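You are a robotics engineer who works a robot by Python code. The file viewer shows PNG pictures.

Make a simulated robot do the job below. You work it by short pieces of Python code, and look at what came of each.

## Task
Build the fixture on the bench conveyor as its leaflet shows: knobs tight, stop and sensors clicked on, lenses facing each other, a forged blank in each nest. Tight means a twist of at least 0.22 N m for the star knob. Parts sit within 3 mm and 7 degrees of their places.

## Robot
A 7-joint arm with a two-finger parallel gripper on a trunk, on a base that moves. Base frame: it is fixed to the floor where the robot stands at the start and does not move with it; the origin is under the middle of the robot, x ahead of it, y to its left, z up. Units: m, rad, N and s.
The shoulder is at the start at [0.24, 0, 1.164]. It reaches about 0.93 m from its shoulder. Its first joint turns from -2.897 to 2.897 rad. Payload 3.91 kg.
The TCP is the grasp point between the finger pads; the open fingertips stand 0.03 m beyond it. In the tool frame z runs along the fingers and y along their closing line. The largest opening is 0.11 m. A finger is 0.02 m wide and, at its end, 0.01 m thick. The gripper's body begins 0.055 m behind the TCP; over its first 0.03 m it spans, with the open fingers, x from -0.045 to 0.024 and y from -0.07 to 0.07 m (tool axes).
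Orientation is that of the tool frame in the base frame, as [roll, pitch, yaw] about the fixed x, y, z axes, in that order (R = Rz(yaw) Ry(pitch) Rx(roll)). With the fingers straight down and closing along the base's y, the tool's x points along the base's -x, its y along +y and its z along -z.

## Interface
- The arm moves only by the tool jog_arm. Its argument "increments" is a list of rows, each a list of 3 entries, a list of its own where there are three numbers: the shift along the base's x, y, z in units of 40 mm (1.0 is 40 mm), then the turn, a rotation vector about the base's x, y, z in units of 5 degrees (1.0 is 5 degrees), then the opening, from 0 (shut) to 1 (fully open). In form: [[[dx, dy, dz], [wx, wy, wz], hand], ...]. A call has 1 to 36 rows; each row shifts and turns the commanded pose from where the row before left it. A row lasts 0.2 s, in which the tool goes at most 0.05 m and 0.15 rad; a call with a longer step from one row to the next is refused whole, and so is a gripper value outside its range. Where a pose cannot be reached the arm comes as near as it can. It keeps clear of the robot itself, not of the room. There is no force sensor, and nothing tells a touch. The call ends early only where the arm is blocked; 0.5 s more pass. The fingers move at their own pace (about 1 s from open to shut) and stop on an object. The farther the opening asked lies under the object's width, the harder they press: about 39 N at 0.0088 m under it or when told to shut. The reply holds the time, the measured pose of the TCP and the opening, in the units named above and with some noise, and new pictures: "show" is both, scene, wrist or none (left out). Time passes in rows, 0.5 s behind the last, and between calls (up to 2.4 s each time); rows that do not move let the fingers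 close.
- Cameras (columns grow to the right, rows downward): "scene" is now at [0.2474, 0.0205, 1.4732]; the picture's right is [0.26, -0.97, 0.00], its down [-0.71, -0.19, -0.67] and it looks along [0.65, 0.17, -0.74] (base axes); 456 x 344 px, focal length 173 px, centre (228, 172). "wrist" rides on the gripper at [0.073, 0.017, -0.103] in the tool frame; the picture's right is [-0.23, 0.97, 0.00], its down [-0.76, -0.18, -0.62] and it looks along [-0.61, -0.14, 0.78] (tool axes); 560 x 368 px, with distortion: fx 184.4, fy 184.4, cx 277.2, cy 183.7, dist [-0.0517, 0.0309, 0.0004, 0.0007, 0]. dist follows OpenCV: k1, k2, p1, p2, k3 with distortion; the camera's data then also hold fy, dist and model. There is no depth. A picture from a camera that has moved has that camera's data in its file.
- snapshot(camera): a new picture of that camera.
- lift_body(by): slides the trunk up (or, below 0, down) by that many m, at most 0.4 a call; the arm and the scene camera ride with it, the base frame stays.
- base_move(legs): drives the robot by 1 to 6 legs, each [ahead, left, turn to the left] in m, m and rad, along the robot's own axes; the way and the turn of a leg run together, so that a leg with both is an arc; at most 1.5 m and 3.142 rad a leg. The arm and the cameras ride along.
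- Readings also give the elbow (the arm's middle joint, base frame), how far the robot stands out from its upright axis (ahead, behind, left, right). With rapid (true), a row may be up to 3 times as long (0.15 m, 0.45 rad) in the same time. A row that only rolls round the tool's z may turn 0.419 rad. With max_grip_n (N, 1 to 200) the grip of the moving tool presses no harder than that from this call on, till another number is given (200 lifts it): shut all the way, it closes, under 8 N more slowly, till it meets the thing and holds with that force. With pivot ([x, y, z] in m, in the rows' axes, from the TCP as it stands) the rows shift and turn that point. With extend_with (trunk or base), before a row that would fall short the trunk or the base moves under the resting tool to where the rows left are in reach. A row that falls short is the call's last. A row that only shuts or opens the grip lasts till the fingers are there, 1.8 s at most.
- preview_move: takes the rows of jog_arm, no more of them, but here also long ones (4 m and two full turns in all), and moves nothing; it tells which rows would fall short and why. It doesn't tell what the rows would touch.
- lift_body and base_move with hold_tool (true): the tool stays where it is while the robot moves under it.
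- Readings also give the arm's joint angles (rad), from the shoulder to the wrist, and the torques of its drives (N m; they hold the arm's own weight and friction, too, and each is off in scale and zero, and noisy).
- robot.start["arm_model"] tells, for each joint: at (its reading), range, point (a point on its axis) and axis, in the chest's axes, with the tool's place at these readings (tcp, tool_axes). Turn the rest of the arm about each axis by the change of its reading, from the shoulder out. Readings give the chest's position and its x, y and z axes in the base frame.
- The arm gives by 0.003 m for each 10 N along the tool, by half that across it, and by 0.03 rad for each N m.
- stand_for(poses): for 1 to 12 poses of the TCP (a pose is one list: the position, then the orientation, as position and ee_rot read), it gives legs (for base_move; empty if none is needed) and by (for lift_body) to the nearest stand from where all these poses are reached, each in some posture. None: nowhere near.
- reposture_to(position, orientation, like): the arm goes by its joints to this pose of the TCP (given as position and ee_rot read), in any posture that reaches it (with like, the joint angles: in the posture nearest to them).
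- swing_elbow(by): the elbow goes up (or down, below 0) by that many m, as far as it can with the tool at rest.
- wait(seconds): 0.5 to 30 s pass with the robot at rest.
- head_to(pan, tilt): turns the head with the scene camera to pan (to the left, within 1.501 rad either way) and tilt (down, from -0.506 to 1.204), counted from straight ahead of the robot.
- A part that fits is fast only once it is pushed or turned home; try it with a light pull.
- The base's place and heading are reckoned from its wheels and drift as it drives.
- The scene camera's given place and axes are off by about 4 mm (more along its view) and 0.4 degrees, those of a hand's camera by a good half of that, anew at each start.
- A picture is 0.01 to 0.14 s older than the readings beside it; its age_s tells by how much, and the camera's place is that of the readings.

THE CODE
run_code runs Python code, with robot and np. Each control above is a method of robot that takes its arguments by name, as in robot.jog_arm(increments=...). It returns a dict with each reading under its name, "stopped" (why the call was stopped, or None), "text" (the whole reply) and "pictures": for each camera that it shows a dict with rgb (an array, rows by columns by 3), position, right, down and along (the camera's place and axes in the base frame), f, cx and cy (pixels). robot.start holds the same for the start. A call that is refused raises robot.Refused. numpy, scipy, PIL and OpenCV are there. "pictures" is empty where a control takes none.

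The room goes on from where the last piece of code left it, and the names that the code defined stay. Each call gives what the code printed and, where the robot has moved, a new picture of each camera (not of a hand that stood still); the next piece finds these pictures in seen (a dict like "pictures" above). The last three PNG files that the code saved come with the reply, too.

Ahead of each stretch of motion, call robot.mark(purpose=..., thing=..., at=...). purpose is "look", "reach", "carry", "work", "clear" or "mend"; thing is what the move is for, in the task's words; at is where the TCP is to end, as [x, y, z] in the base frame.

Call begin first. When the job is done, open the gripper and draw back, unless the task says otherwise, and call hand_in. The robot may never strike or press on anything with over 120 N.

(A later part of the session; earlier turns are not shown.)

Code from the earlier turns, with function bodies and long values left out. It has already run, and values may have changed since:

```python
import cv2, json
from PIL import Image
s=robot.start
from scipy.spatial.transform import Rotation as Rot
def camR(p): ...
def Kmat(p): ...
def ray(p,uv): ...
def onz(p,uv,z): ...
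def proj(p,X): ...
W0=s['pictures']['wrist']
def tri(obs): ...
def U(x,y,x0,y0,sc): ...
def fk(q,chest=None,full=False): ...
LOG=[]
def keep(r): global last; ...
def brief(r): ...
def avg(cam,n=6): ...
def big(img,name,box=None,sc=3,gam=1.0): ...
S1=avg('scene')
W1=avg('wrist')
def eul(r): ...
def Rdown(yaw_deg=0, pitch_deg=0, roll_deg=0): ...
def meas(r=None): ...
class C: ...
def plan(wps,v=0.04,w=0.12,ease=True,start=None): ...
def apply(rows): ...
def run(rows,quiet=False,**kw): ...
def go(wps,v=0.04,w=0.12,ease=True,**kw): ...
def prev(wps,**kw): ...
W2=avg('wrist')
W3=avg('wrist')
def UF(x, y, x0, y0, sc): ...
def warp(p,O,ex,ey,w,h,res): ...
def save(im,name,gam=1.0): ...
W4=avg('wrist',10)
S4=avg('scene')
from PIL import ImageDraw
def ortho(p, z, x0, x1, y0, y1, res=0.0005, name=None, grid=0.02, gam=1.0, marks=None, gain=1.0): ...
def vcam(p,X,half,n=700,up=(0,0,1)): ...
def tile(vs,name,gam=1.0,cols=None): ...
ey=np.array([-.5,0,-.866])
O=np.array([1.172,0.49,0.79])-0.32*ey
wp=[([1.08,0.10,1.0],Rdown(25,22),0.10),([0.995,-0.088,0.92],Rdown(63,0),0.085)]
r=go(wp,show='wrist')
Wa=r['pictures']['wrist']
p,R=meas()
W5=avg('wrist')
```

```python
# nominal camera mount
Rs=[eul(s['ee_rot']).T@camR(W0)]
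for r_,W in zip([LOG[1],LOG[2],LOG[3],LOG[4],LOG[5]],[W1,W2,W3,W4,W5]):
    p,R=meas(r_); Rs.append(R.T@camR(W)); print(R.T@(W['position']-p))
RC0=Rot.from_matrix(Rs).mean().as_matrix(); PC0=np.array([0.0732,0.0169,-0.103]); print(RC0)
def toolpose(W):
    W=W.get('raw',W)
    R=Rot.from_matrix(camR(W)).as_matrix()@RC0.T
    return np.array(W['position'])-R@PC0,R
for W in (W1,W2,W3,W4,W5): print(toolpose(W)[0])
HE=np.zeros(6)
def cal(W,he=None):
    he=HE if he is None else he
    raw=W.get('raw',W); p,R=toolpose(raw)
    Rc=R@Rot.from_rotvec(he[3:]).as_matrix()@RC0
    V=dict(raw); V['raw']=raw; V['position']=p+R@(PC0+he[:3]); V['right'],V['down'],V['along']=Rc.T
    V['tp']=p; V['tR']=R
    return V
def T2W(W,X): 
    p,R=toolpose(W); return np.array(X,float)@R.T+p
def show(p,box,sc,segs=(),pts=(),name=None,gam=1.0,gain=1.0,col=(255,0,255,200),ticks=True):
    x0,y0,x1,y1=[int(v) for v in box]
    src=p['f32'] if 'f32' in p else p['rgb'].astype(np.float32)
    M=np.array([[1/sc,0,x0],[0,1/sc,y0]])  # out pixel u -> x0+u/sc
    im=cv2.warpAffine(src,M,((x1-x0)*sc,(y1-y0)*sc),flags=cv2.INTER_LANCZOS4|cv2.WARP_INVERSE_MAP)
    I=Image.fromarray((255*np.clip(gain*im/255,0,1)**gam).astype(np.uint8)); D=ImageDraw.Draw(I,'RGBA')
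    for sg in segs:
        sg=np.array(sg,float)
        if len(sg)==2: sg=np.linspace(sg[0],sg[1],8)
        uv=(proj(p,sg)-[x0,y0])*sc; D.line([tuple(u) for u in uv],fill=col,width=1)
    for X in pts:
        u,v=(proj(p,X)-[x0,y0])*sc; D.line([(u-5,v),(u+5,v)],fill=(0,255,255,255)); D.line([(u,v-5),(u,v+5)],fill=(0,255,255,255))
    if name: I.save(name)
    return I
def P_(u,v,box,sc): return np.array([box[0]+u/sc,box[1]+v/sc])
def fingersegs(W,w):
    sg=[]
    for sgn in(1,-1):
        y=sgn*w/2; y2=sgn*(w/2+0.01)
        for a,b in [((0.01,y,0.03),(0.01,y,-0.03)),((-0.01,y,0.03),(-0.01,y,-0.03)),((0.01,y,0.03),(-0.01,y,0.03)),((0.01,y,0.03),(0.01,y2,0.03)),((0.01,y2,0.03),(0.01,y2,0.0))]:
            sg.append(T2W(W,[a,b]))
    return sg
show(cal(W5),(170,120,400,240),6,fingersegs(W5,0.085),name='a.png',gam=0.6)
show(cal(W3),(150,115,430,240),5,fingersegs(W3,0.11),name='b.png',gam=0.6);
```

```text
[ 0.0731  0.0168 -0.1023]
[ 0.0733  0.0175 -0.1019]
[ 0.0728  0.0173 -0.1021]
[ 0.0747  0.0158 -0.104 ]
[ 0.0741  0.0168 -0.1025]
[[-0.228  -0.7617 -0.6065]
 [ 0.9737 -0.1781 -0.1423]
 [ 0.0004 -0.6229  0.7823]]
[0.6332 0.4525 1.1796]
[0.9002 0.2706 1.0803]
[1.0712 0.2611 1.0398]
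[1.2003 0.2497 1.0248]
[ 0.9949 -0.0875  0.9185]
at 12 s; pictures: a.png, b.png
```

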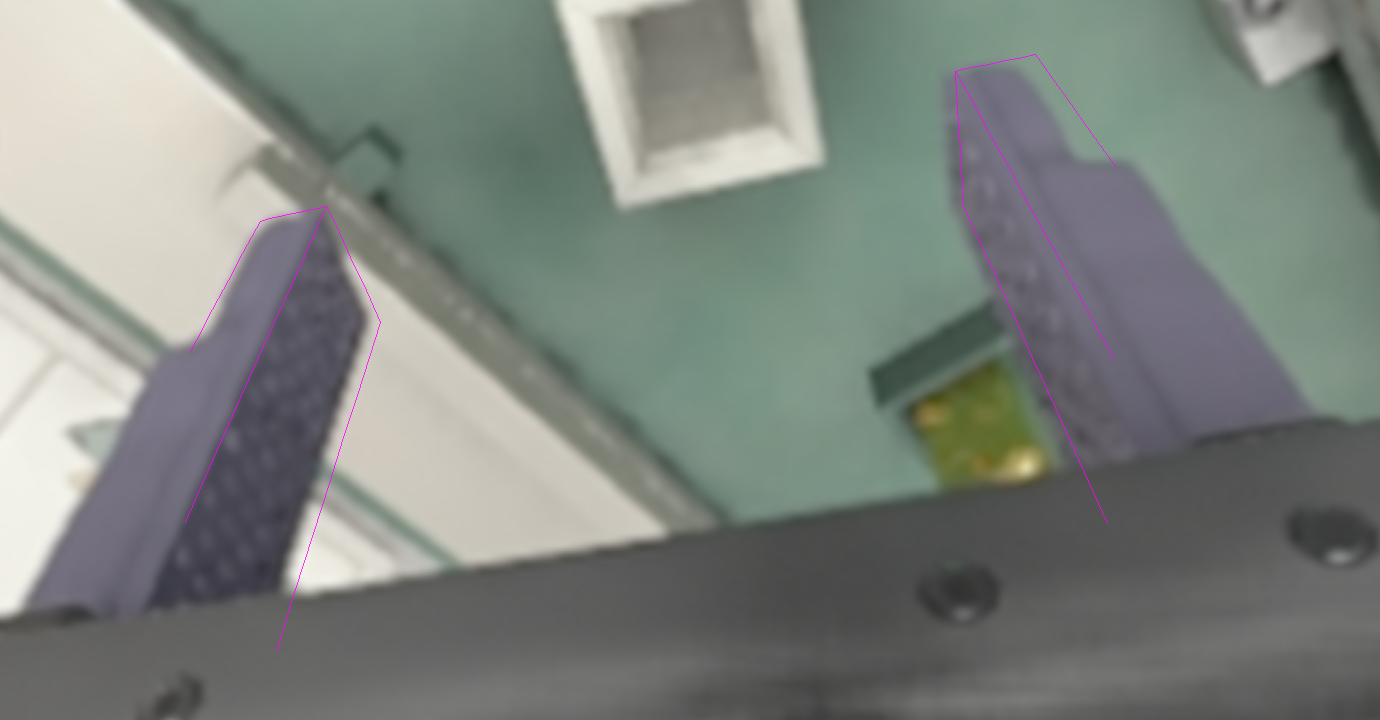

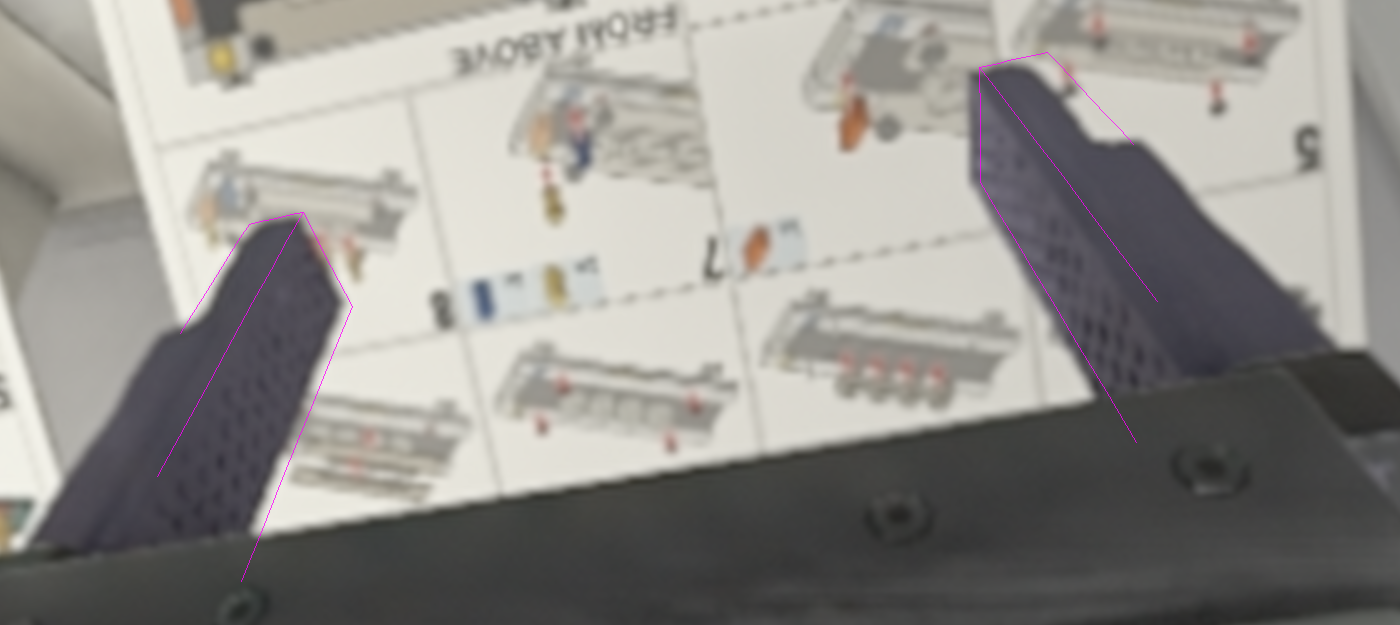

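```python
from scipy.optimize import least_squares
from scipy.ndimage import map_coordinates, spline_filter
def _coef(W):
    raw=W.get('raw',W)
    if 'coef' not in raw:
        im=raw['f32'] if 'f32' in raw else raw['rgb'].astype(np.float32)
        raw['coef']=[spline_filter(im[...,c].astype(float),3) for c in range(3)]
    return raw['coef']
def samp(W,uv):
    c=_coef(W); return np.stack([map_coordinates(k,[uv[...,1],uv[...,0]],order=3,prefilter=False,mode='nearest') for k in c],-1)
def seg(a,b,n=8,t0=0.12,t1=0.88):
    a=np.array(a,float);b=np.array(b,float); return a+np.linspace(t0,t1,n)[:,None]*(b-a)
def circ(c,r,a0=0,a1=360,n=24):
    t=np.radians(np.linspace(a0,a1,n)); return np.array(c,float)+r*np.c_[np.cos(t),np.sin(t),0*t]
def findedge(W,uv,rng,mode='edge',wv=None):
    t=np.gradient(uv,axis=0); t/=np.linalg.norm(t,axis=1,keepdims=True)+1e-12; n=np.c_[-t[:,1],t[:,0]]
    s_=np.arange(-rng-0.5,rng+0.501,0.1)
    pr=np.mean([samp(W,uv[:,None]+s_[None,:,None]*n[:,None]+o*t[:,None]) for o in(-0.7,0,0.7)],0)
    if mode=='ridge': g=pr.mean(-1)[:,5:-5]; g=g-g.min(1,keepdims=True)
    elif mode=='valley': g=-pr.mean(-1)[:,5:-5]; g=g-g.min(1,keepdims=True)
    else:
        d=pr[:,10:]-pr[:,:-10]
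        g=np.linalg.norm(d,axis=-1) if wv is None else np.abs(d@np.array(wv,float))
    s2=s_[5:-5]; i=g.argmax(1); ok=(i>0)&(i<len(s2)-1)&(g.max(1)>3)
    H,Wd=_coef(W)[0].shape; ok&=(uv[:,0]>2)&(uv[:,0]<Wd-3)&(uv[:,1]>2)&(uv[:,1]<H-3)
    return uv+s2[i][:,None]*n,n,ok
def efit(model,P0,free,rngs=(3,2,1.2,1.0),prior=None,extra=None,verbose=True):
    """model(P)-> list of (view,pts[,mode[,wv]]); free: names; prior: name->(value,sigma)"""
    P=dict(P0); prior=prior or {}
    sc=np.array([1.0 if k.startswith('a') else 1e-3 for k in free])  # names that start with 'a' are degrees
    for rng in rngs:
        obs=[findedge(m[0],proj(m[0],m[1]),rng,*m[2:]) for m in model(P)] if rng else []
        def res(x):
            Q=dict(P); Q.update(zip(free,x*sc)); r=[]
            if rng:
                for m,(e,n,ok) in zip(model(Q),obs): r.append((((proj(m[0],m[1])-e)*n).sum(1))[ok])
            for k,(v,sg) in prior.items(): r.append([0.3*(Q[k]-v)/sg])
            if extra: r.append(extra(Q))
            return np.concatenate(r)
        o=least_squares(res,np.array([P[k] for k in free])/sc,loss='soft_l1',f_scale=0.3 if rng else 2,diff_step=None,x_scale=1.0)
        P.update(zip(free,o.x*sc))
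    if verbose:
        cov=np.linalg.pinv(o.jac.T@o.jac)*0.3**2
        print('rms %.2f n %d |'%(np.sqrt(np.mean(o.fun**2)),len(o.fun)),', '.join(('%s %.2f(%.2f)'%(k,P[k],e) if k.startswith('a') else '%s %.4f(%.1f)'%(k,P[k],e)) for k,e in zip(free,np.sqrt(np.diag(cov)))))
    P['_res']=[np.round(np.median((((proj(m[0],m[1])-e)*n).sum(1))[ok]),2) if ok.any() else None for m,(e,n,ok) in zip(model(P),obs)]
    return P
def Rz(a): return Rot.from_euler('z',a,degrees=True).as_matrix()
def loc(x,y,a,pts): return np.array(pts,float)@Rz(a).T+[x,y,0]
def rect(x,y,a,lx,ly,z): return loc(x,y,a,[[lx/2,ly/2,z],[lx/2,-ly/2,z],[-lx/2,-ly/2,z],[-lx/2,ly/2,z]])
def sides(c,idx=(0,1,2,3),**k): return [seg(c[i],c[(i+1)%4],**k) for i in idx]   # 0:+x 1:-y 2:-x 3:+y
# rough
c5=[U(u,v,240,70,10) for u,v in [(232,497),(610,393),(680,775),(338,856)]]
c2=[U(u,v,105,125,16) for u,v in [(95,282),(222,515),(556,548),(462,330)]]
print(onz(W5,c5,0.825),onz(W2,c2,0.825))
big(W2['f32'],'a.png',(30,30,150,150),10)
```

```text
[[ 1.0021 -0.1031  0.825 ]
 [ 0.9648 -0.0858  0.825 ]
 [ 0.9842 -0.0448  0.825 ]
 [ 1.0221 -0.0626  0.825 ]] [[ 0.9694 -0.1095  0.825 ]
 [ 1.0079 -0.1289  0.825 ]
 [ 1.026  -0.0876  0.825 ]
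 [ 0.9886 -0.069   0.825 ]]
at 12 s; pictures: a.png
```

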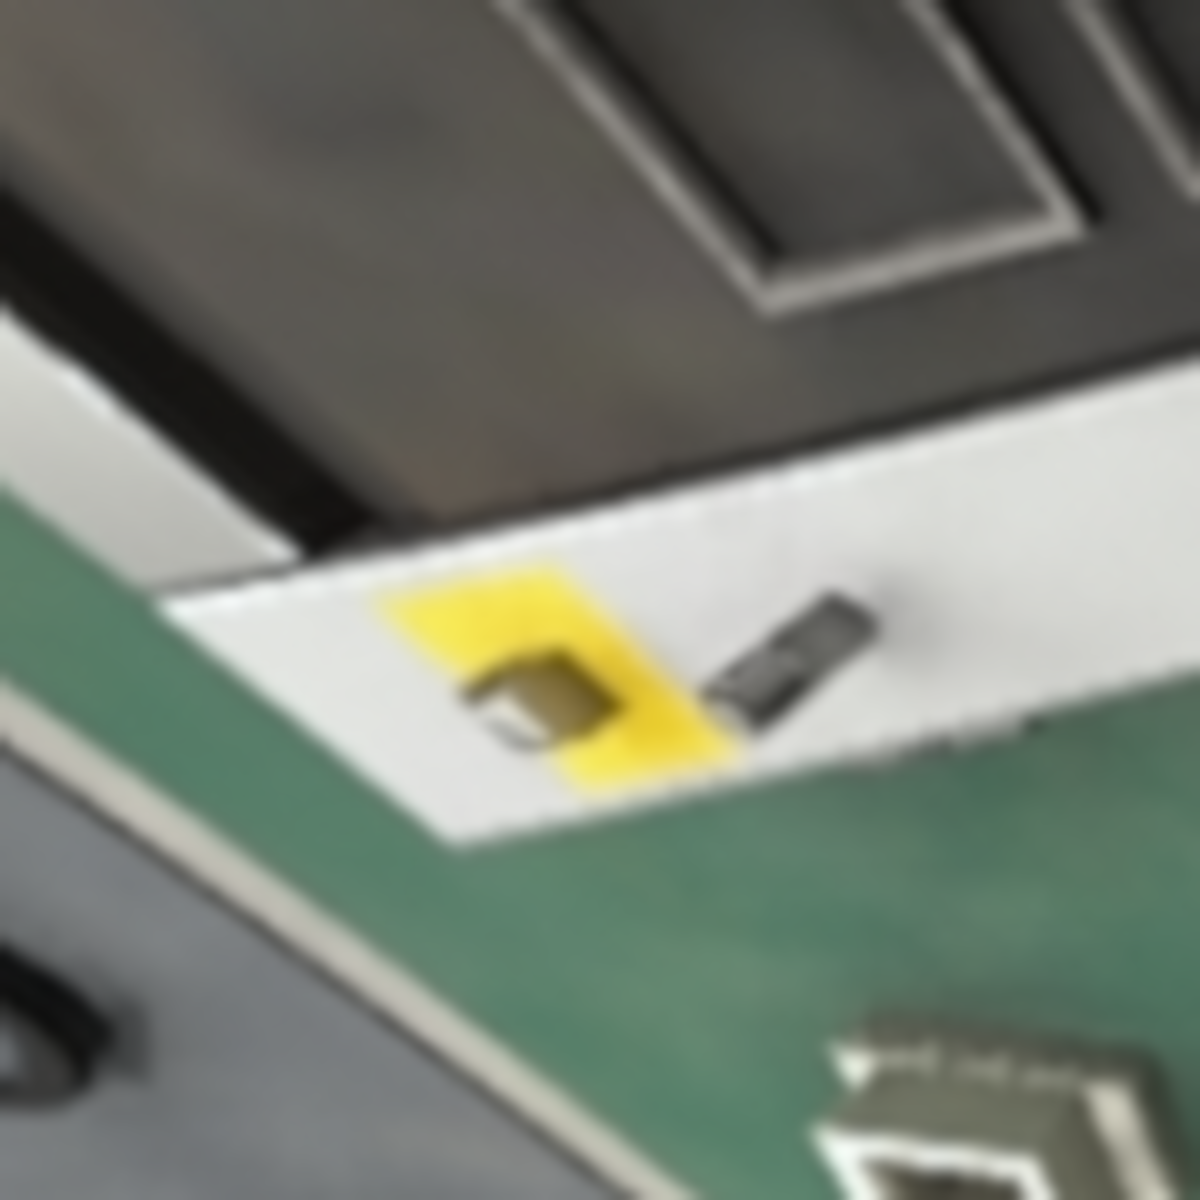

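```python
a2=lambda u,v:U(u,v,30,30,10); a5=lambda u,v:U(u,v,330,0,5)
TR={'n0':[(W5,c5[0]),(W2,c2[1])],'n1':[(W5,c5[1]),(W2,c2[0])],'n2':[(W5,c5[2]),(W2,c2[3])],'n3':[(W5,c5[3]),(W2,c2[2])],
'y0':[(W2,a2(372,598)),(W5,a5(585,393))],'y1':[(W2,a2(552,562)),(W5,a5(612,553))],'y2':[(W2,a2(750,752)),(W5,a5(430,654))],'y3':[(W2,a2(590,800)),(W5,a5(381,522))],
'r0':[(W2,a2(152,602)),(W5,a5(585,175))],'r1':[(W2,a2(455,850)),(W5,a5(298,382))],
'f0':[(W2,a2(765,300)),(W5,a5(812,727))],'f1':[(W2,a2(1072,222)),(W5,a5(820,878))],
'st':[(W2,a2(725,718)),(W5,a5(695,827))],'pg':[(W2,a2(500,712)),(W5,a5(555,560))]}
for k,v in TR.items(): print(k,*tri([(cal(W),uv) for W,uv in v]))
```

```text
n0 [ 0.9972 -0.1069  0.8431] [[-0.1, 0.1], [-0.0, -0.0]]
n1 [ 0.9626 -0.0909  0.841 ] [[0.5, -0.7], [0.4, 0.3]]
n2 [ 0.9808 -0.0529  0.8405] [[0.2, -0.3], [0.2, 0.2]]
n3 [ 1.0156 -0.0696  0.8415] [[0.1, -0.1], [0.1, 0.1]]
y0 [ 0.8597 -0.0418  0.8594] [[0.7, 0.3], [1.0, -0.8]]
y1 [ 0.8607 -0.0115  0.8597] [[0.8, 0.5], [1.2, -0.9]]
y2 [ 0.8901 -0.0119  0.8593] [[0.3, 0.2], [0.4, -0.3]]
y3 [ 0.8906 -0.0429  0.8604] [[0.1, 0.1], [0.2, -0.2]]
r0 [ 0.8551 -0.0716  0.859 ] [[1.0, 0.4], [1.6, -1.5]]
r1 [ 0.8935 -0.0726  0.8599] [[0.5, 0.2], [0.6, -0.7]]
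f0 [0.8393 0.05   0.8605] [[0.4, 0.3], [0.7, -0.3]]
f1 [0.8404 0.0967 0.8597] [[0.4, 0.4], [0.6, -0.3]]
st [0.8763 0.0218 0.8926] [[0.3, 0.2], [0.5, -0.3]]
pg [ 0.8743 -0.0272  0.8731] [[1.3, 0.7], [1.8, -1.4]]
at 12 s; pictures: none, as the robot has not moved
```

```python
HN=['hx','hy','hz','arx','ary','arz']
def he(P): return np.r_[[P['hx'],P['hy'],P['hz']],np.radians([P['arx'],P['ary'],P['arz']])]
HPR={'hx':(0,.0025),'hy':(0,.0025),'hz':(0,.0025),'arx':(0,.25),'ary':(0,.25),'arz':(0,.25)}
G=dict(hx=0,hy=0.0015,hz=0,arx=0,ary=0,arz=0,cx=0.809,cy=0.171,ac=-1.1,zr=0.8595,wi=0.05,wo=0.089,L=0.486,pu=0.071,pv=-0.197,ps=0.030,
 fv=-0.099,fp=0.066,fu=0.064,fw=0.047,zf=0.86,nx=0.989,ny=-0.080,an=64,ns=0.039,nz=0.8415,fx=0.01,fz=0.03,fy=0.0,fxn=0.01)
def cv_(P,pts): return loc(P['cx'],P['cy'],P['ac'],pts)
def fingm(P,V,w):
    out=[]
    for sgn in(1,-1):
        y=sgn*(w/2+P['fy'])
        out.append((V,T2W(V,seg((-P['fx'],y,0.028),(-P['fx'],y,-0.005),10))))
        out.append((V,T2W(V,seg((-0.009,y,P['fz']),(0.009,y,P['fz']),6))))
    return out
def frame(P,i): 
    c=cv_(P,[[0,P['fv']+i*P['fp'],0]])[0]; return rect(c[0],c[1],P['ac'],P['fu'],P['fw'],P['zf'])
def pad(P,sg):
    c=cv_(P,[[sg*P['pu'],P['pv'],0]])[0]; return rect(c[0],c[1],P['ac'],P['ps'],P['ps'],P['zr'])
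def railseg(P,u,v0,v1,n=12): return cv_(P,seg((u,v0,P['zr']),(u,v1,P['zr']),n,0,1))
def railend(P,sg,e): return cv_(P,seg((sg*P['wi'],e*P['L']/2,P['zr']),(sg*P['wo'],e*P['L']/2,P['zr']),6))
YW=(0.5,0.5,-1); BW=(-1,0,1)
def m1(P):
    h=he(P); V1,V2,V5,V3=[cal(W,h) for W in(W1,W2,W5,W3)]; o=[]
    o+=[(V2,railseg(P,P['wi'],-0.22,0.2,24)),(V2,railseg(P,P['wo'],-0.23,0.22,24)),(V2,railend(P,1,-1)),(V2,railend(P,1,1))]
    o+=[(V5,railseg(P,P['wi'],-0.2,0.05,16)),(V5,railseg(P,P['wo'],-0.23,-0.06,16)),(V5,railend(P,1,-1))]
    o+=[(V1,railseg(P,-P['wi'],-0.2,0.22,20)),(V1,railseg(P,P['wi'],0.07,0.22,10)),(V1,railseg(P,P['wo'],0.02,0.22,10)),(V1,railend(P,1,1)),(V1,railend(P,-1,1))]
    o+=[(V2,x,'edge',YW) for x in sides(pad(P,1),(0,2,3))]+[(V5,x,'edge',YW) for x in sides(pad(P,1),(0,1,2))]
    o+=[(V1,x,'edge',BW) for x in sides(pad(P,-1),(0,2,3))]
    for i in range(4):
        f=frame(P,i)
        o+=[(V2,seg(f[0],f[1]),'ridge'),(V5,seg(f[0],f[1]),'ridge'),(V5,seg(f[1],f[2],6,0.1,0.6),'ridge')]
    n=rect(P['nx'],P['ny'],P['an'],P['ns'],P['ns'],P['nz'])
    o+=[(V2,x) for x in sides(n)]+[(V5,x) for x in sides(n,(0,1,3))]
    o+=fingm(P,V5,0.085)+fingm(P,V3,0.11)
    return o
def ex1(P):
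    h=he(P); r=[]
    for k in ('n0','n1','n2','n3','y0','y1','y2','y3','r0','r1','f0','f1','st'):
        ob=[(cal(W,h),uv) for W,uv in TR[k]]; X,_=tri(ob); r+=[proj(V,X)-uv for V,uv in ob]
    return np.concatenate(r)*0.5
def overlay(model,P,W,box,sc,name=None,**k):
    ms=[m for m in model(P) if m[0]['raw'] is W.get('raw',W)]
    return show(ms[0][0],box,sc,[m[1] for m in ms],name=name,**k)
fr=[k for k in G if k not in('fxn',)]
G1=efit(m1,G,fr,rngs=(3,2.5,2,1.5,1.2),prior={**HPR,'fx':(0.0098,.0005),'fz':(0.03,.0005),'fy':(0,.0005),'fu':(0.064,0.01)})
print(G1['_res'])
overlay(m1,G1,W5,(190,0,560,290),4,'a.png');overlay(m1,G1,W2,(30,0,400,200),4,'b.png');overlay(m1,G1,W1,(100,100,320,220),6,'c.png');
```

```text
rms 0.22 n 422 | hx 0.0027(0.6), hy 0.0021(0.1), hz -0.0042(1.1), arx 0.13(0.04), ary -0.38(0.05), arz -0.09(0.04), cx 0.8073(0.5), cy 0.1737(0.3), ac -1.02(0.04), zr 0.8633(1.2), wi 0.0506(0.2), wo 0.0890(0.2), L 0.4902(0.5), pu 0.0696(0.2), pv -0.2001(0.2), ps 0.0295(0.1), fv -0.1255(31.9), fp 0.0655(0.2), fu 0.0653(0.4), fw -0.0028(63.7), zf 0.8656(1.2), nx 0.9873(0.2), ny -0.0803(0.5), an 64.17(0.40), ns 0.0373(0.2), nz 0.8487(1.2), fx 0.0094(0.6), fz 0.0289(1.2), fy 0.0009(0.2)
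[np.float64(0.09), np.float64(0.09), np.float64(0.03), np.float64(-0.15), np.float64(-0.1), np.float64(-0.09), np.float64(0.0), np.float64(0.0), np.float64(0.64), np.float64(-0.01), np.float64(0.08), np.float64(-0.18), np.float64(0.41), np.float64(-0.42), np.float64(0.09), np.float64(-0.11), np.float64(0.01), np.float64(0.1), np.float64(-0.01), np.float64(-0.09), np.float64(-0.24), np.float64(-0.05), np.float64(0.14), np.float64(0.01), np.float64(0.05), np.float64(0.01), np.float64(-0.0), np.float64(0.15), np.float64(-0.08), np.float64(0.05), np.float64(0.16), np.float64(-0.07), np.float64(-0.05), np.float64(-0.5), np.float64(-0.18), np.float64(-0.1), np.float64(0.92), np.float64(0.03), np.float64(0.1), np.float64(-0.01), np.float64(-0.04), np.float64(0.16), np.float64(0.0), np.float64(0.09), np.float64(0.12), np.float64(-0.09), np.float64(-0.0), np.float64(0.0)]
at 12 s; pictures: a.png, b.png, c.png
```

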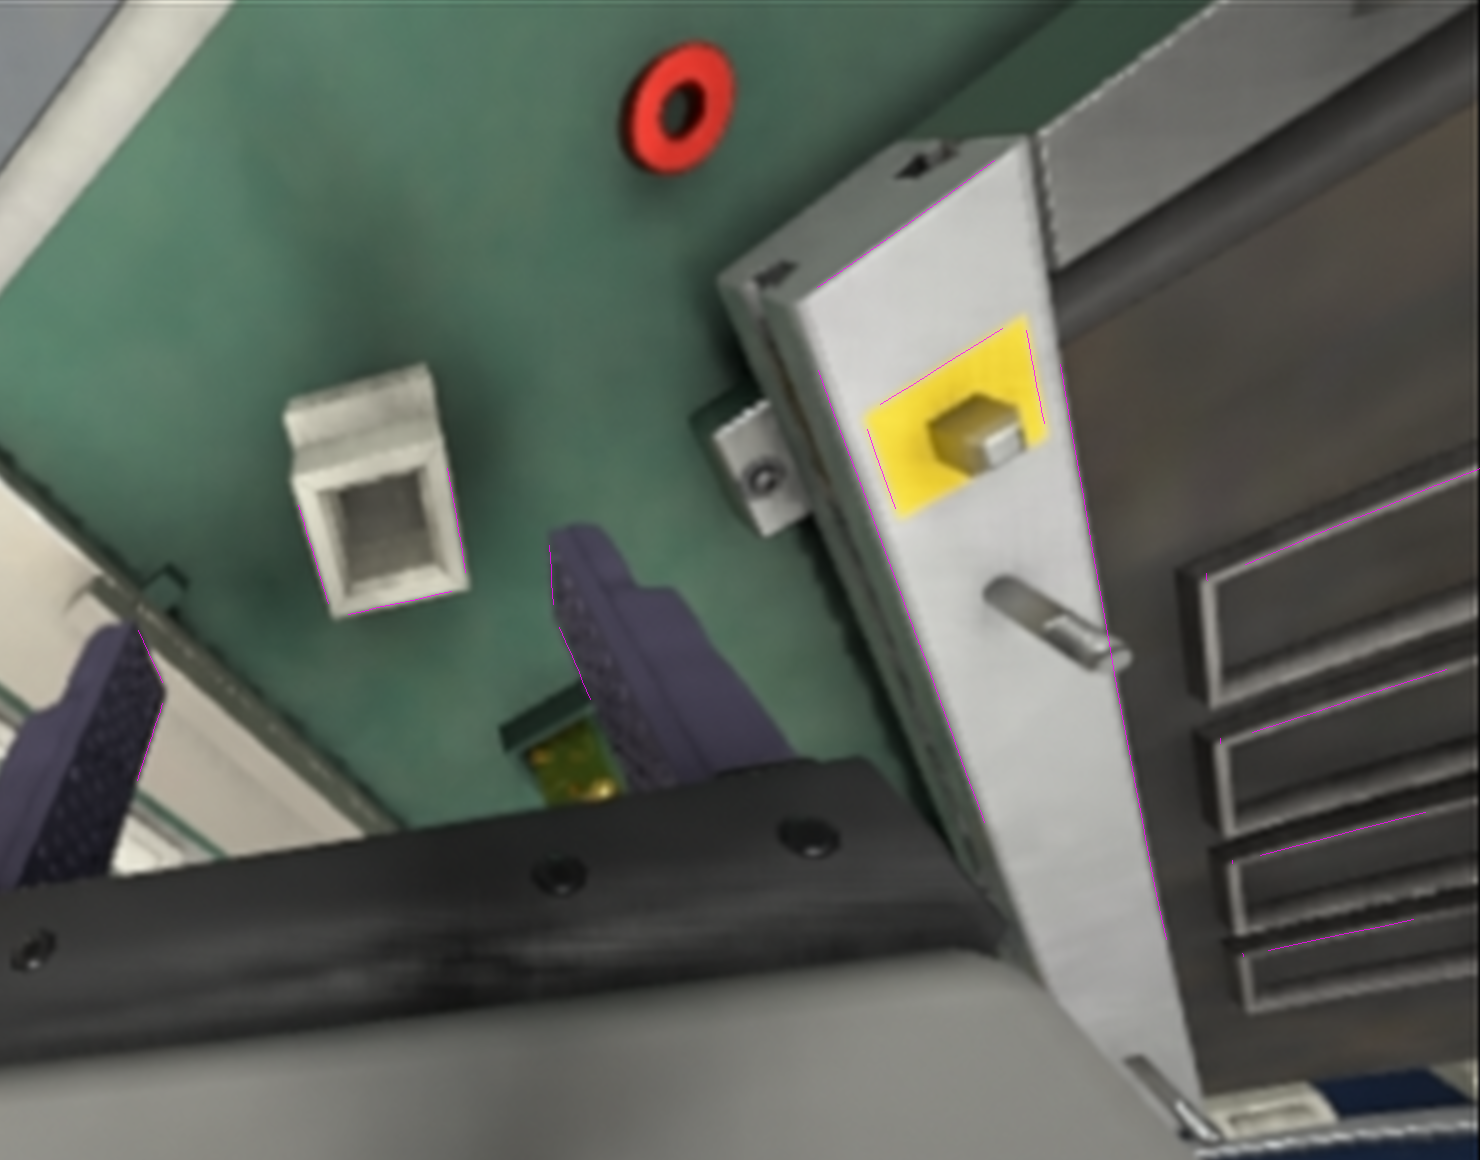

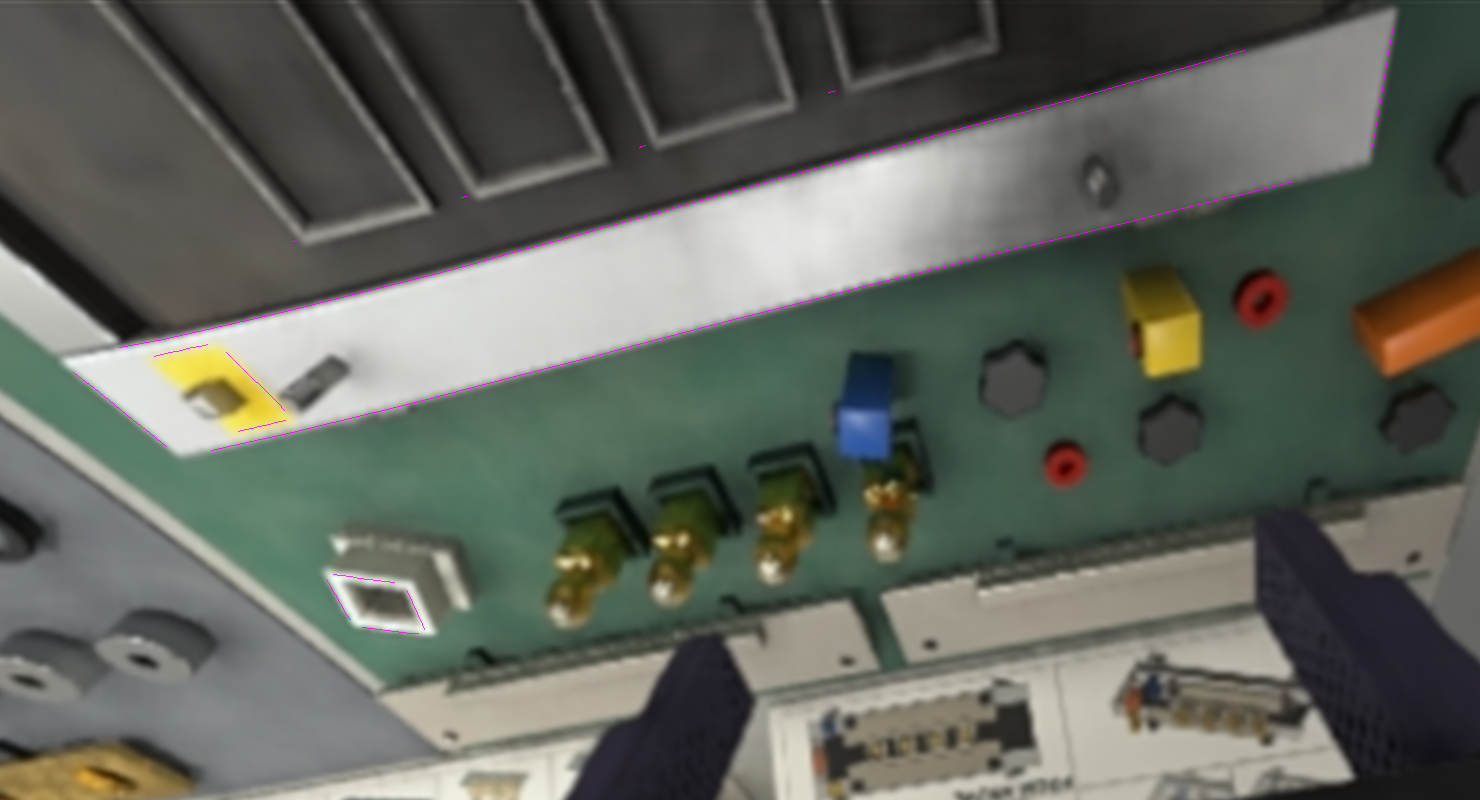

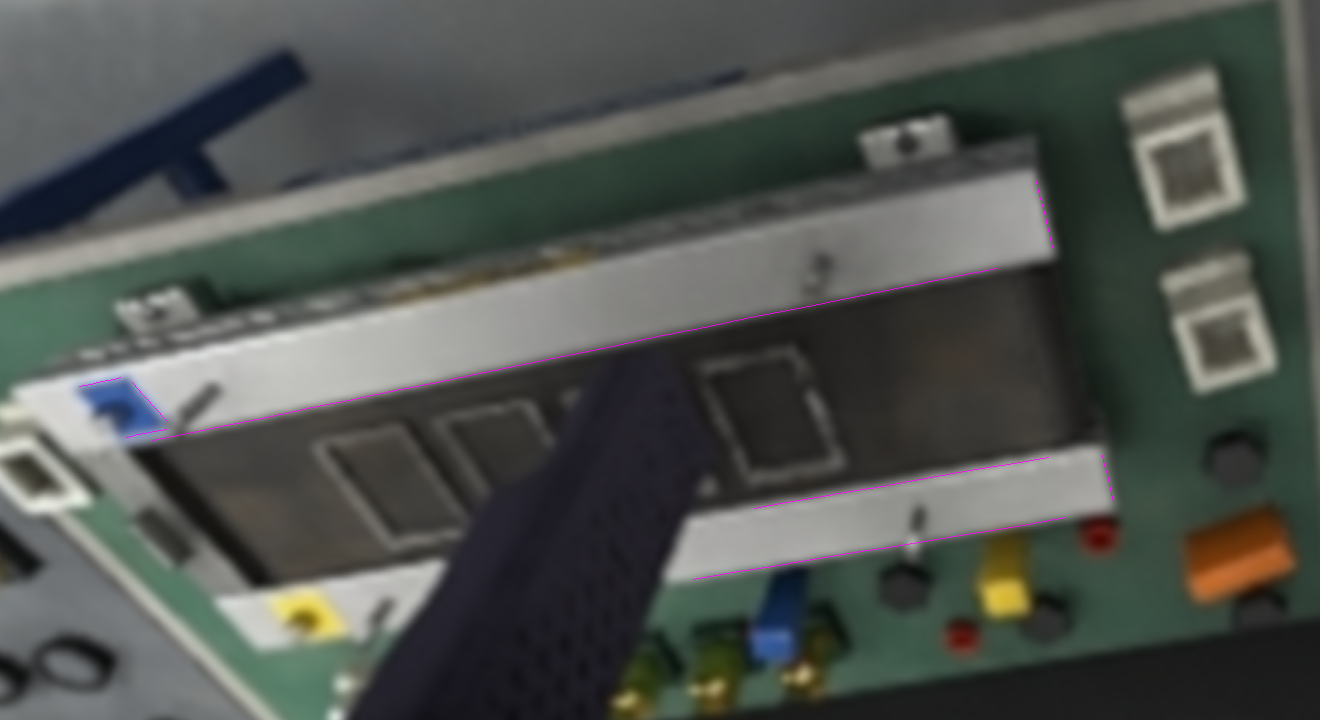

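```python
HE=he(G1)
def handmask(W,w):
    m=np.ones((368,560),np.uint8); V=cal(W)
    cv2.fillPoly(m,[np.array([[40,368],[112,268],[138,222],[428,178],[446,200],[448,236],[560,355],[560,368]],np.int32)],0)
    for sg in(1,-1):
        pts=[(x,sg*(w/2+dy),z) for x in(-.013,.013) for dy,z in((-.003,.033),(.013,.033),(.022,0),(.028,-.055),(-.003,-.055))]
        cv2.fillConvexPoly(m,cv2.convexHull(proj(V,T2W(V,pts)).astype(np.int32)),0)
    m[:3]=0;m[:,:3]=0;m[:,-3:]=0
    return m
def patchmatch(A,B,mA,mB,X,ex,ey,half=0.018,res=0.0004,sr=0.005):
    ex=np.array(ex,float);ey=np.array(ey,float);X=np.array(X,float)
    cs=np.array([X+a*(half+.002)*ex+b*(half+.002)*ey for a in(-1,0,1) for b in(-1,0,1)])
    for V,m in((A,mA),(B,mB)):
        if ((cs-V['position'])@V['along']<0.03).any(): return
        uv=proj(V,cs).round().astype(int)
        if (uv<0).any() or (uv[:,0]>=m.shape[1]).any() or (uv[:,1]>=m.shape[0]).any() or not m[uv[:,1],uv[:,0]].all(): return
    a=warp(A,X-half*(ex+ey),ex,ey,2*half-1e-9,2*half-1e-9,res); H=half+sr
    b=warp(B,X-H*(ex+ey),ex,ey,2*H-1e-9,2*H-1e-9,res)
    a=cv2.GaussianBlur(a,(0,0),2);b=cv2.GaussianBlur(b,(0,0),2)
    g=a.mean(-1); gy,gx=np.gradient(g); ev=np.linalg.eigvalsh([[np.mean(gx*gx),np.mean(gx*gy)],[np.mean(gx*gy),np.mean(gy*gy)]])
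    if ev[0]<1.5: return
    c=cv2.matchTemplate(b,a,cv2.TM_CCOEFF_NORMED); j,i=np.unravel_index(c.argmax(),c.shape)
    if c.max()<0.88 or min(i,j)<1 or max(i,j)>=c.shape[0]-1: return
    di=.5*(c[j,i-1]-c[j,i+1])/(c[j,i-1]-2*c[j,i]+c[j,i+1]); dj=.5*(c[j-1,i]-c[j+1,i])/(c[j-1,i]-2*c[j,i]+c[j+1,i])
    d=np.array([i+di,j+dj])*res-sr
    return proj(A,X),proj(B,X+d[0]*ex+d[1]*ey),d
ey=np.array([-.5,0,-.866]); ex=np.array([0,-1.,0])
Vs={2:(cal(W2),handmask(W2,.11)),3:(cal(W3),handmask(W3,.11)),4:(cal(W4),handmask(W4,.11)),5:(cal(W5),handmask(W5,.085))}
O=np.array([1.168,0.49,0.80])-0.32*ey
tile([warp(Vs[k][0],O,ex,ey,0.96,0.33,0.0012) for k in(2,3,4,5)],'a.png',cols=2)
for pts in ([(W3,UF(1191,491,0,110,3)),(W2,UF(1014,240,0,110,3))],[(W3,[262,125.5]),(W4,[262,125.5])][:1]+[(W2,UF(783,181,0,110,3))]): print(tri([(cal(W),u) for W,u in pts]))
```

```text
(array([1.1664, 0.0576, 0.802 ]), [[-0.5, 1.1], [0.4, -0.6]])
(array([0.9808, 0.2765, 1.0565]), [[10.6, -40.5], [-2.6, 7.6]])
at 12 s; pictures: a.png
```

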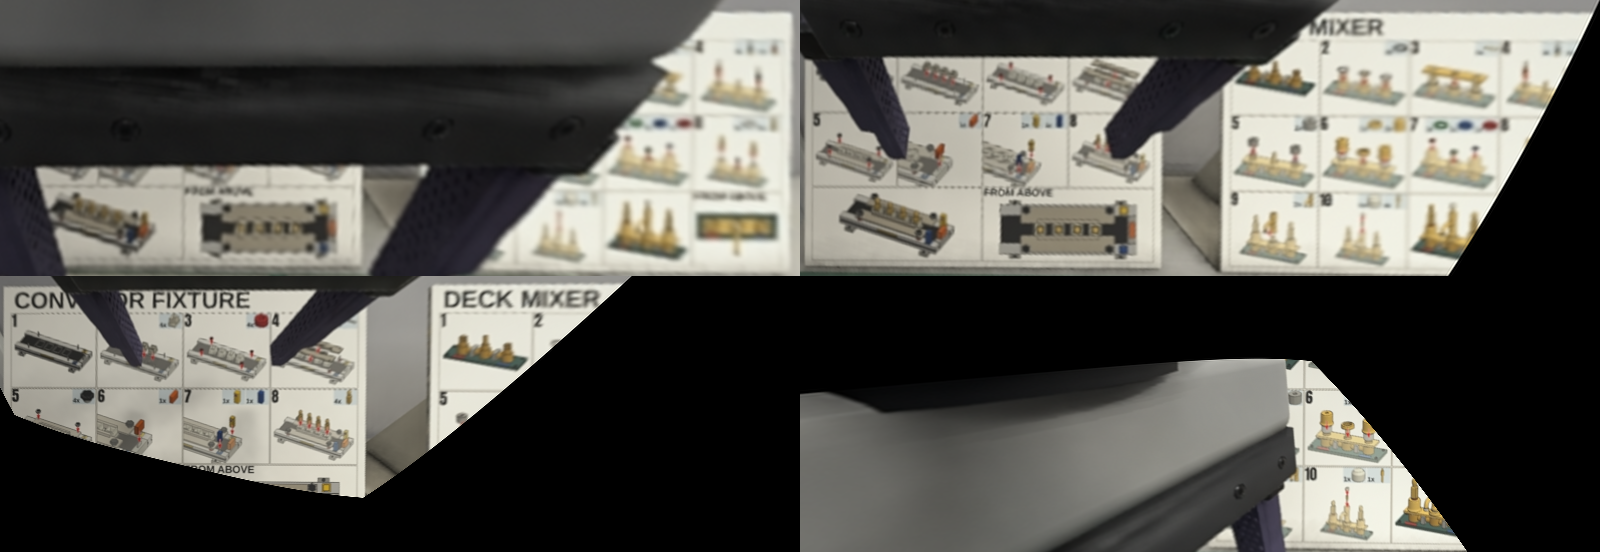

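```python
MT=[]
WW={2:W2,3:W3,4:W4,5:W5}
for a,b in((3,4),(2,3),(3,5),(2,5)):
    n=0
    for u in np.arange(0.03,0.95,0.025):
        for v in np.arange(0.03,0.31,0.025):
            if 0.41<u<0.53: continue
            m=patchmatch(Vs[a][0],Vs[b][0],Vs[a][1],Vs[b][1],O+u*ex+v*ey,ex,ey,sr=0.008)
            if m: MT.append((a,b,m[0],m[1],u>0.47)); n+=1
    print(a,b,n)
MG={}
for a,b,ua,ub,lf in MT: MG.setdefault((a,b,lf),[]).append(np.r_[ua,ub])
MG={k:np.array(v) for k,v in MG.items()}
def exL(P):
    h=he(P); r=[]
    for (a,b,lf),m in MG.items():
        A,B=cal(WW[a],h),cal(WW[b],h); k='2' if lf else '1'
        n=Rz(P['aly'+k])@[-np.cos(np.radians(P['all'])),0,np.sin(np.radians(P['all']))]; o=np.array([P['lx'+k],-0.25 if lf else 0.27,0.8])
        d=ray(A,m[:,:2]); X=A['position']+d*(((o-A['position'])@n)/(d@n))[:,None]
        r.append((proj(B,X)-m[:,2:]).ravel())
    return np.concatenate(r)*0.7
def m1(P):
    h=he(P); V1,V2,V5,V3=[cal(W,h) for W in(W1,W2,W5,W3)]; o=[]
    o+=[(V2,railseg(P,P['wi'],-0.22,0.2,24)),(V2,railseg(P,P['wo'],-0.23,0.22,24)),(V2,railend(P,1,-1)),(V2,railend(P,1,1))]
    o+=[(V5,railseg(P,P['wi'],-0.2,0.05,16)),(V5,railseg(P,P['wo'],-0.23,-0.06,16)),(V5,railend(P,1,-1))]
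    o+=[(V1,railseg(P,-P['wi'],-0.2,0.22,20)),(V1,railseg(P,P['wi'],0.07,0.22,10)),(V1,railseg(P,P['wo'],0.02,0.22,10)),(V1,railend(P,1,1)),(V1,railend(P,-1,1))]
    o+=[(V2,x,'edge',YW) for x in sides(pad(P,1),(0,2,3))]+[(V5,x,'edge',YW) for x in sides(pad(P,1),(0,1,2))]
    o+=[(V1,x,'edge',BW) for x in sides(pad(P,-1),(0,2,3))]
    for i in range(4):
        f=frame(P,i)
        o+=[(V2,seg(f[0],f[1]),'ridge'),(V5,seg(f[0],f[1]),'ridge'),(V5,seg(f[1],f[2],6,0.1,0.6),'ridge')]
        o+=[(V2,seg(f[0],f[3],5,0.05,0.3 if i<3 else .12),'ridge'),(V2,seg(f[1],f[2],5,0.05,0.3),'ridge')]
    n=rect(P['nx'],P['ny'],P['an'],P['ns'],P['ns'],P['nz'])
    o+=[(V2,x) for x in sides(n,(0,1,2))]+[(V5,x) for x in sides(n,(0,1,3))]
    o+=fingm(P,V5,0.085)+fingm(P,V3,0.11)
    return o
G=dict(G1); G.pop('_res'); G.update(fv=-0.1,fw=0.048,nz=0.845,ns=0.039,ny=-0.079,lx1=1.168,lx2=1.16,aly1=0,aly2=0,all=30.)
fr=[k for k in G if k not in('fxn',)]
G1=efit(m1,G,fr,rngs=(2,1.5,1.2,1.2),prior={**HPR,'fx':(0.0098,.0005),'fz':(0.03,.0005),'fy':(0,.0005)},extra=exL)
print([float(x) for x in G1['_res'] if x is not None], exL(G1).std()/.7)
```

```text
3 4 18
2 3 23
3 5 0
2 5 0
rms 0.28 n 543 | hx 0.0035(0.8), hy 0.0016(0.1), hz -0.0075(0.7), arx -0.06(0.03), ary -0.17(0.04), arz -0.13(0.03), cx 0.8053(0.6), cy 0.1742(0.4), ac -0.99(0.03), zr 0.8644(0.9), wi 0.0505(0.1), wo 0.0894(0.1), L 0.4917(0.6), pu 0.0697(0.1), pv -0.2003(0.3), ps 0.0298(0.1), fv -0.0992(0.2), fp 0.0662(0.1), fu 0.0649(0.3), fw 0.0472(0.1), zf 0.8667(0.9), nx 0.9879(0.3), ny -0.0794(0.6), an 64.26(0.40), ns 0.0386(0.2), nz 0.8461(1.0), fx 0.0081(0.9), fz 0.0259(0.9), fy 0.0009(0.3), lx1 1.1455(3.2), lx2 1.1490(2.2), aly1 1.05(0.65), aly2 -2.76(2.67), all 31.50(1.32)
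[0.1, 0.31, -0.01, -0.01, -0.1, -0.29, -0.0, 0.0, 0.54, 0.04, -0.0, 0.0, 0.19, -0.4, -0.37, 0.04, -0.1, 0.29, -0.1, -0.15, -0.11, -0.01, -0.1, 0.11, -0.11, -0.1, 0.09, -0.09, 0.11, 0.09, -0.0, 0.1, -0.04, 0.11, -0.01, -0.11, 0.1, 0.01, 0.06, -0.01, -0.01, 0.05, 0.14, -0.04, -0.02, -0.01, -0.08, 0.14, 0.0, 0.1, 0.11, -0.14, 0.01, 0.09] 0.6256264865545491
at 12 s; pictures: none, as the robot has not moved
```

```python
print([W['age_s'] for W in (W1,W2,W3,W4,W5)])
for (a,b,lf),m in MG.items():
    print(a,b,lf)
    for row in m:
        X,e=tri([(cal(WW[a]),row[:2]),(cal(WW[b]),row[2:])]); 
        print('  ',X,e,round(float((X-[1.168,0,0.8])@[-.866,0,.5])*1e3,1))
```

```text
[0.049, 0.048, 0.044, 0.023, 0.031]
3 4 False
   [1.2372 0.31   0.9219] [[0.1, 0.1], [-0.1, -0.2]] 1.0
   [1.2608 0.2848 0.9657] [[-0.1, 0.2], [0.1, -0.3]] 2.5
   [1.2517 0.285  0.9423] [[0.0, 0.0], [-0.0, -0.0]] -1.3
   [1.2569 0.2602 0.9671] [[-0.1, 0.1], [0.2, -0.1]] 6.5
   [1.2638 0.2591 0.9362] [[-0.0, -0.0], [0.1, 0.0]] -14.9
   [1.2401 0.2597 0.9199] [[-0.1, -0.0], [0.2, 0.0]] -2.5
   [1.2322 0.2355 0.9249] [[-0.2, 0.2], [0.4, -0.4]] 6.9
   [1.2207 0.2354 0.903 ] [[-0.2, 0.1], [0.3, -0.2]] 5.9
   [1.2481 0.2133 0.9706] [[0.0, 0.0], [-0.1, -0.1]] 15.9
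   [1.2383 0.2128 0.9493] [[0.0, 0.2], [-0.1, -0.4]] 13.8
   [1.2287 0.2121 0.927 ] [[-0.1, 0.1], [0.1, -0.3]] 11.0
   [1.2204 0.2109 0.9035] [[-0.2, 0.2], [0.3, -0.5]] 6.3
   [1.2392 0.1885 0.9488] [[0.0, 0.2], [-0.1, -0.3]] 12.7
   [1.2408 0.1639 0.9479] [[0.0, 0.1], [-0.1, -0.2]] 11.0
   [1.2292 0.1636 0.9267] [[-0.0, 0.1], [-0.0, -0.3]] 10.3
   [1.2181 0.1631 0.9051] [[-0.1, 0.2], [0.0, -0.4]] 9.1
   [1.2052 0.1149 0.8846] [[-0.0, 0.2], [-0.0, -0.4]] 10.1
   [1.2059 0.0902 0.884 ] [[-0.0, 0.1], [-0.1, -0.4]] 9.2
2 3 False
   [1.1878 0.3337 0.8665] [[0.1, 0.0], [-0.1, -0.1]] 16.1
   [1.1766 0.3338 0.8447] [[0.1, 0.0], [-0.1, -0.1]] 14.9
   [1.1656 0.3341 0.8227] [[0.1, 0.0], [-0.2, -0.1]] 13.5
   [1.1857 0.3094 0.8681] [[0.1, 0.0], [-0.1, -0.0]] 18.7
   [1.1775 0.3097 0.844 ] [[0.1, 0.0], [-0.2, -0.0]] 13.8
   [1.1655 0.2616 0.8227] [[0.3, -0.0], [-0.5, 0.1]] 13.5
   [1.1918 0.237  0.8629] [[0.3, -0.1], [-0.4, 0.2]] 10.8
   [1.1772 0.2374 0.8439] [[0.3, -0.1], [-0.5, 0.2]] 14.0
   [1.1683 0.2369 0.8198] [[0.3, -0.1], [-0.5, 0.2]] 9.6
   [1.1941 0.2121 0.8608] [[0.3, -0.2], [-0.4, 0.3]] 7.8
   [1.1806 0.2123 0.8407] [[0.3, -0.1], [-0.4, 0.3]] 9.4
   [1.1685 0.2122 0.8194] [[0.2, -0.1], [-0.4, 0.2]] 9.3
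   [1.1947 0.1871 0.8603] [[0.2, -0.2], [-0.3, 0.3]] 7.0
   [1.1796 0.1878 0.8415] [[0.2, -0.2], [-0.3, 0.3]] 10.7
   [1.1941 0.1624 0.8608] [[0.1, -0.2], [-0.2, 0.3]] 7.8
   [1.181  0.1629 0.8402] [[0.2, -0.2], [-0.3, 0.4]] 8.9
   [1.1827 0.1376 0.8385] [[0.2, -0.2], [-0.2, 0.4]] 6.5
   [1.1972 0.1117 0.8582] [[0.1, -0.2], [-0.1, 0.3]] 3.8
   [1.1836 0.1124 0.8376] [[0.2, -0.3], [-0.2, 0.4]] 5.3
   [1.1711 0.1125 0.8165] [[0.2, -0.2], [-0.2, 0.4]] 5.6
2 3 True
   [ 1.1671 -0.2284  0.8196] [[0.1, -0.4], [0.1, 0.6]] 10.6
   [ 1.1791 -0.2526  0.8409] [[0.1, -0.4], [0.1, 0.6]] 10.9
   [ 1.2515 -0.3495  0.9684] [[0.0, -0.4], [0.3, 0.5]] 11.8
at 12 s; pictures: none, as the robot has not moved
```

```python
O2=O+0.010*np.array([-.866,0,.5])
MT=[]
for a,b in((3,4),(2,3),(3,5),(2,5)):
    n=0
    for u in np.arange(0.03,0.95,0.02):
        for v in np.arange(0.03,0.31,0.02):
            if 0.41<u<0.52: continue
            m=patchmatch(Vs[a][0],Vs[b][0],Vs[a][1],Vs[b][1],O2+u*ex+v*ey,ex,ey,half=0.016,sr=0.008 if b==5 else 0.004)
            if m: MT.append((a,b,m[0],m[1],u>0.47)); n+=1
    print(a,b,n)
MG={}
for a,b,ua,ub,lf in MT: MG.setdefault((a,b,lf),[]).append(np.r_[ua,ub])
MG={k:np.array(v) for k,v in MG.items()}
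G.update(lx1=1.156,lx2=1.156)
G2=efit(m1,G,fr,rngs=(2,1.5,1.2,1.2),prior={**HPR,'fx':(0.0098,.0005),'fz':(0.03,.0005),'fy':(0,.0005)},extra=lambda P:0.7*exL(P))
print([float(x) for x in G2['_res'] if x is not None], exL(G2).std()/.7)
print((exL(G2)/.7).round(1))
G3=efit(m1,G,[k for k in fr if k not in('lx1','lx2','aly1','aly2','all')],rngs=(2,1.5,1.2,1.2),prior={**HPR,'fx':(0.0098,.0005),'fz':(0.03,.0005),'fy':(0,.0005)})
```

```text
3 4 30
2 3 34
3 5 15
2 5 2
rms 0.30 n 628 | hx 0.0007(0.4), hy 0.0015(0.1), hz -0.0077(0.5), arx -0.03(0.03), ary -0.27(0.03), arz -0.07(0.03), cx 0.8079(0.3), cy 0.1748(0.3), ac -1.04(0.03), zr 0.8667(0.6), wi 0.0507(0.1), wo 0.0892(0.1), L 0.4893(0.3), pu 0.0698(0.1), pv -0.1996(0.2), ps 0.0295(0.1), fv -0.0991(0.2), fp 0.0659(0.1), fu 0.0654(0.3), fw 0.0471(0.1), zf 0.8686(0.6), nx 0.9881(0.2), ny -0.0789(0.3), an 64.25(0.41), ns 0.0372(0.2), nz 0.8522(0.7), fx 0.0100(0.4), fz 0.0241(0.8), fy 0.0003(0.2), lx1 1.1502(2.1), lx2 1.1481(0.7), aly1 0.33(0.73), aly2 -0.67(0.27), all 30.15(0.19)
[0.11, 0.2, -0.19, -0.15, -0.16, -0.2, 0.05, 0.0, 0.75, 0.09, 0.1, -0.2, 0.21, -0.34, -0.34, 0.0, -0.1, 0.2, -0.04, -0.05, -0.02, 0.09, -0.11, 0.07, -0.11, -0.1, 0.09, -0.2, 0.2, 0.09, -0.11, 0.2, -0.15, 0.27, -0.01, -0.21, 0.2, -0.1, 0.23, -0.0, -0.11, -0.6, -0.39, -0.06, 0.1, 0.1, 0.03, -0.0, 0.01, -0.09, 0.2, -0.09, -0.1, 0.05, -0.04] 0.6895237053325699
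[ 1.5 -0.8  1.2  0.1  1.   0.3  0.8  0.1  1.1  0.   0.8 -1.   0.8  0.2  0.8  0.1  1.  -0.   1.4  0.   0.6 -0.8  0.6 -0.7  0.5  0.1  0.6 -0.2  0.8
 -0.3  0.8 -0.6  0.6 -1.   0.7  0.2  0.5  0.   0.5 -0.3  0.5 -0.5  0.4 -1.1  0.2 -0.2  0.6 -0.1  0.5 -0.   0.3 -0.3  0.4 -0.2  0.3 -0.6  0.2 -0.6
  0.1 -0.6 -0.5  0.3 -0.4  0.3 -0.4  0.5 -0.3  0.2 -0.3  0.4 -0.2  0.3 -0.3  0.5 -0.6  0.5 -0.7  0.6 -0.7  0.5 -1.   0.4 -0.7  0.6 -0.7  0.6 -0.6
  0.4 -0.6  0.3 -0.7  0.6 -0.5  0.7 -0.5  0.7 -0.6  0.6 -0.9  0.7 -0.7  0.5 -0.8  0.7 -0.7  0.7 -0.8  0.5 -0.7  0.4 -0.8  0.5 -0.7  0.8 -0.7  0.5
 -0.2  1.  -0.6  1.1 -0.5  1.2 -0.3  1.2 -0.3  1.2 -0.4  1.2 -0.1 -0.6 -0.1 -0.3  0.3 -0.4  0.4 -0.3  0.4 -0.1  0.1  0.   0.2 -0.7  0.4 -0.3  0.2
 -0.   0.4 -0.3  0.4 -0.1 -0.2 -0.4  0.6  0.1  0.7 -0.2  0.  -0.4 -1.9 -0.  -4.  -0.9]
rms 0.24 n 461 | hx 0.0032(0.9), hy 0.0016(0.2), hz -0.0083(1.3), arx -0.09(0.03), ary -0.20(0.04), arz -0.11(0.04), cx 0.8055(0.7), cy 0.1745(0.4), ac -1.01(0.04), zr 0.8653(1.6), wi 0.0504(0.2), wo 0.0893(0.2), L 0.4915(0.7), pu 0.0697(0.2), pv -0.2002(0.3), ps 0.0298(0.1), fv -0.0991(0.2), fp 0.0661(0.1), fu 0.0648(0.4), fw 0.0471(0.2), zf 0.8677(1.6), nx 0.9880(0.3), ny -0.0792(0.7), an 64.22(0.40), ns 0.0386(0.2), nz 0.8469(1.7), fx 0.0085(1.0), fz 0.0253(1.3), fy 0.0009(0.3)
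at 12 s; pictures: none, as the robot has not moved
```

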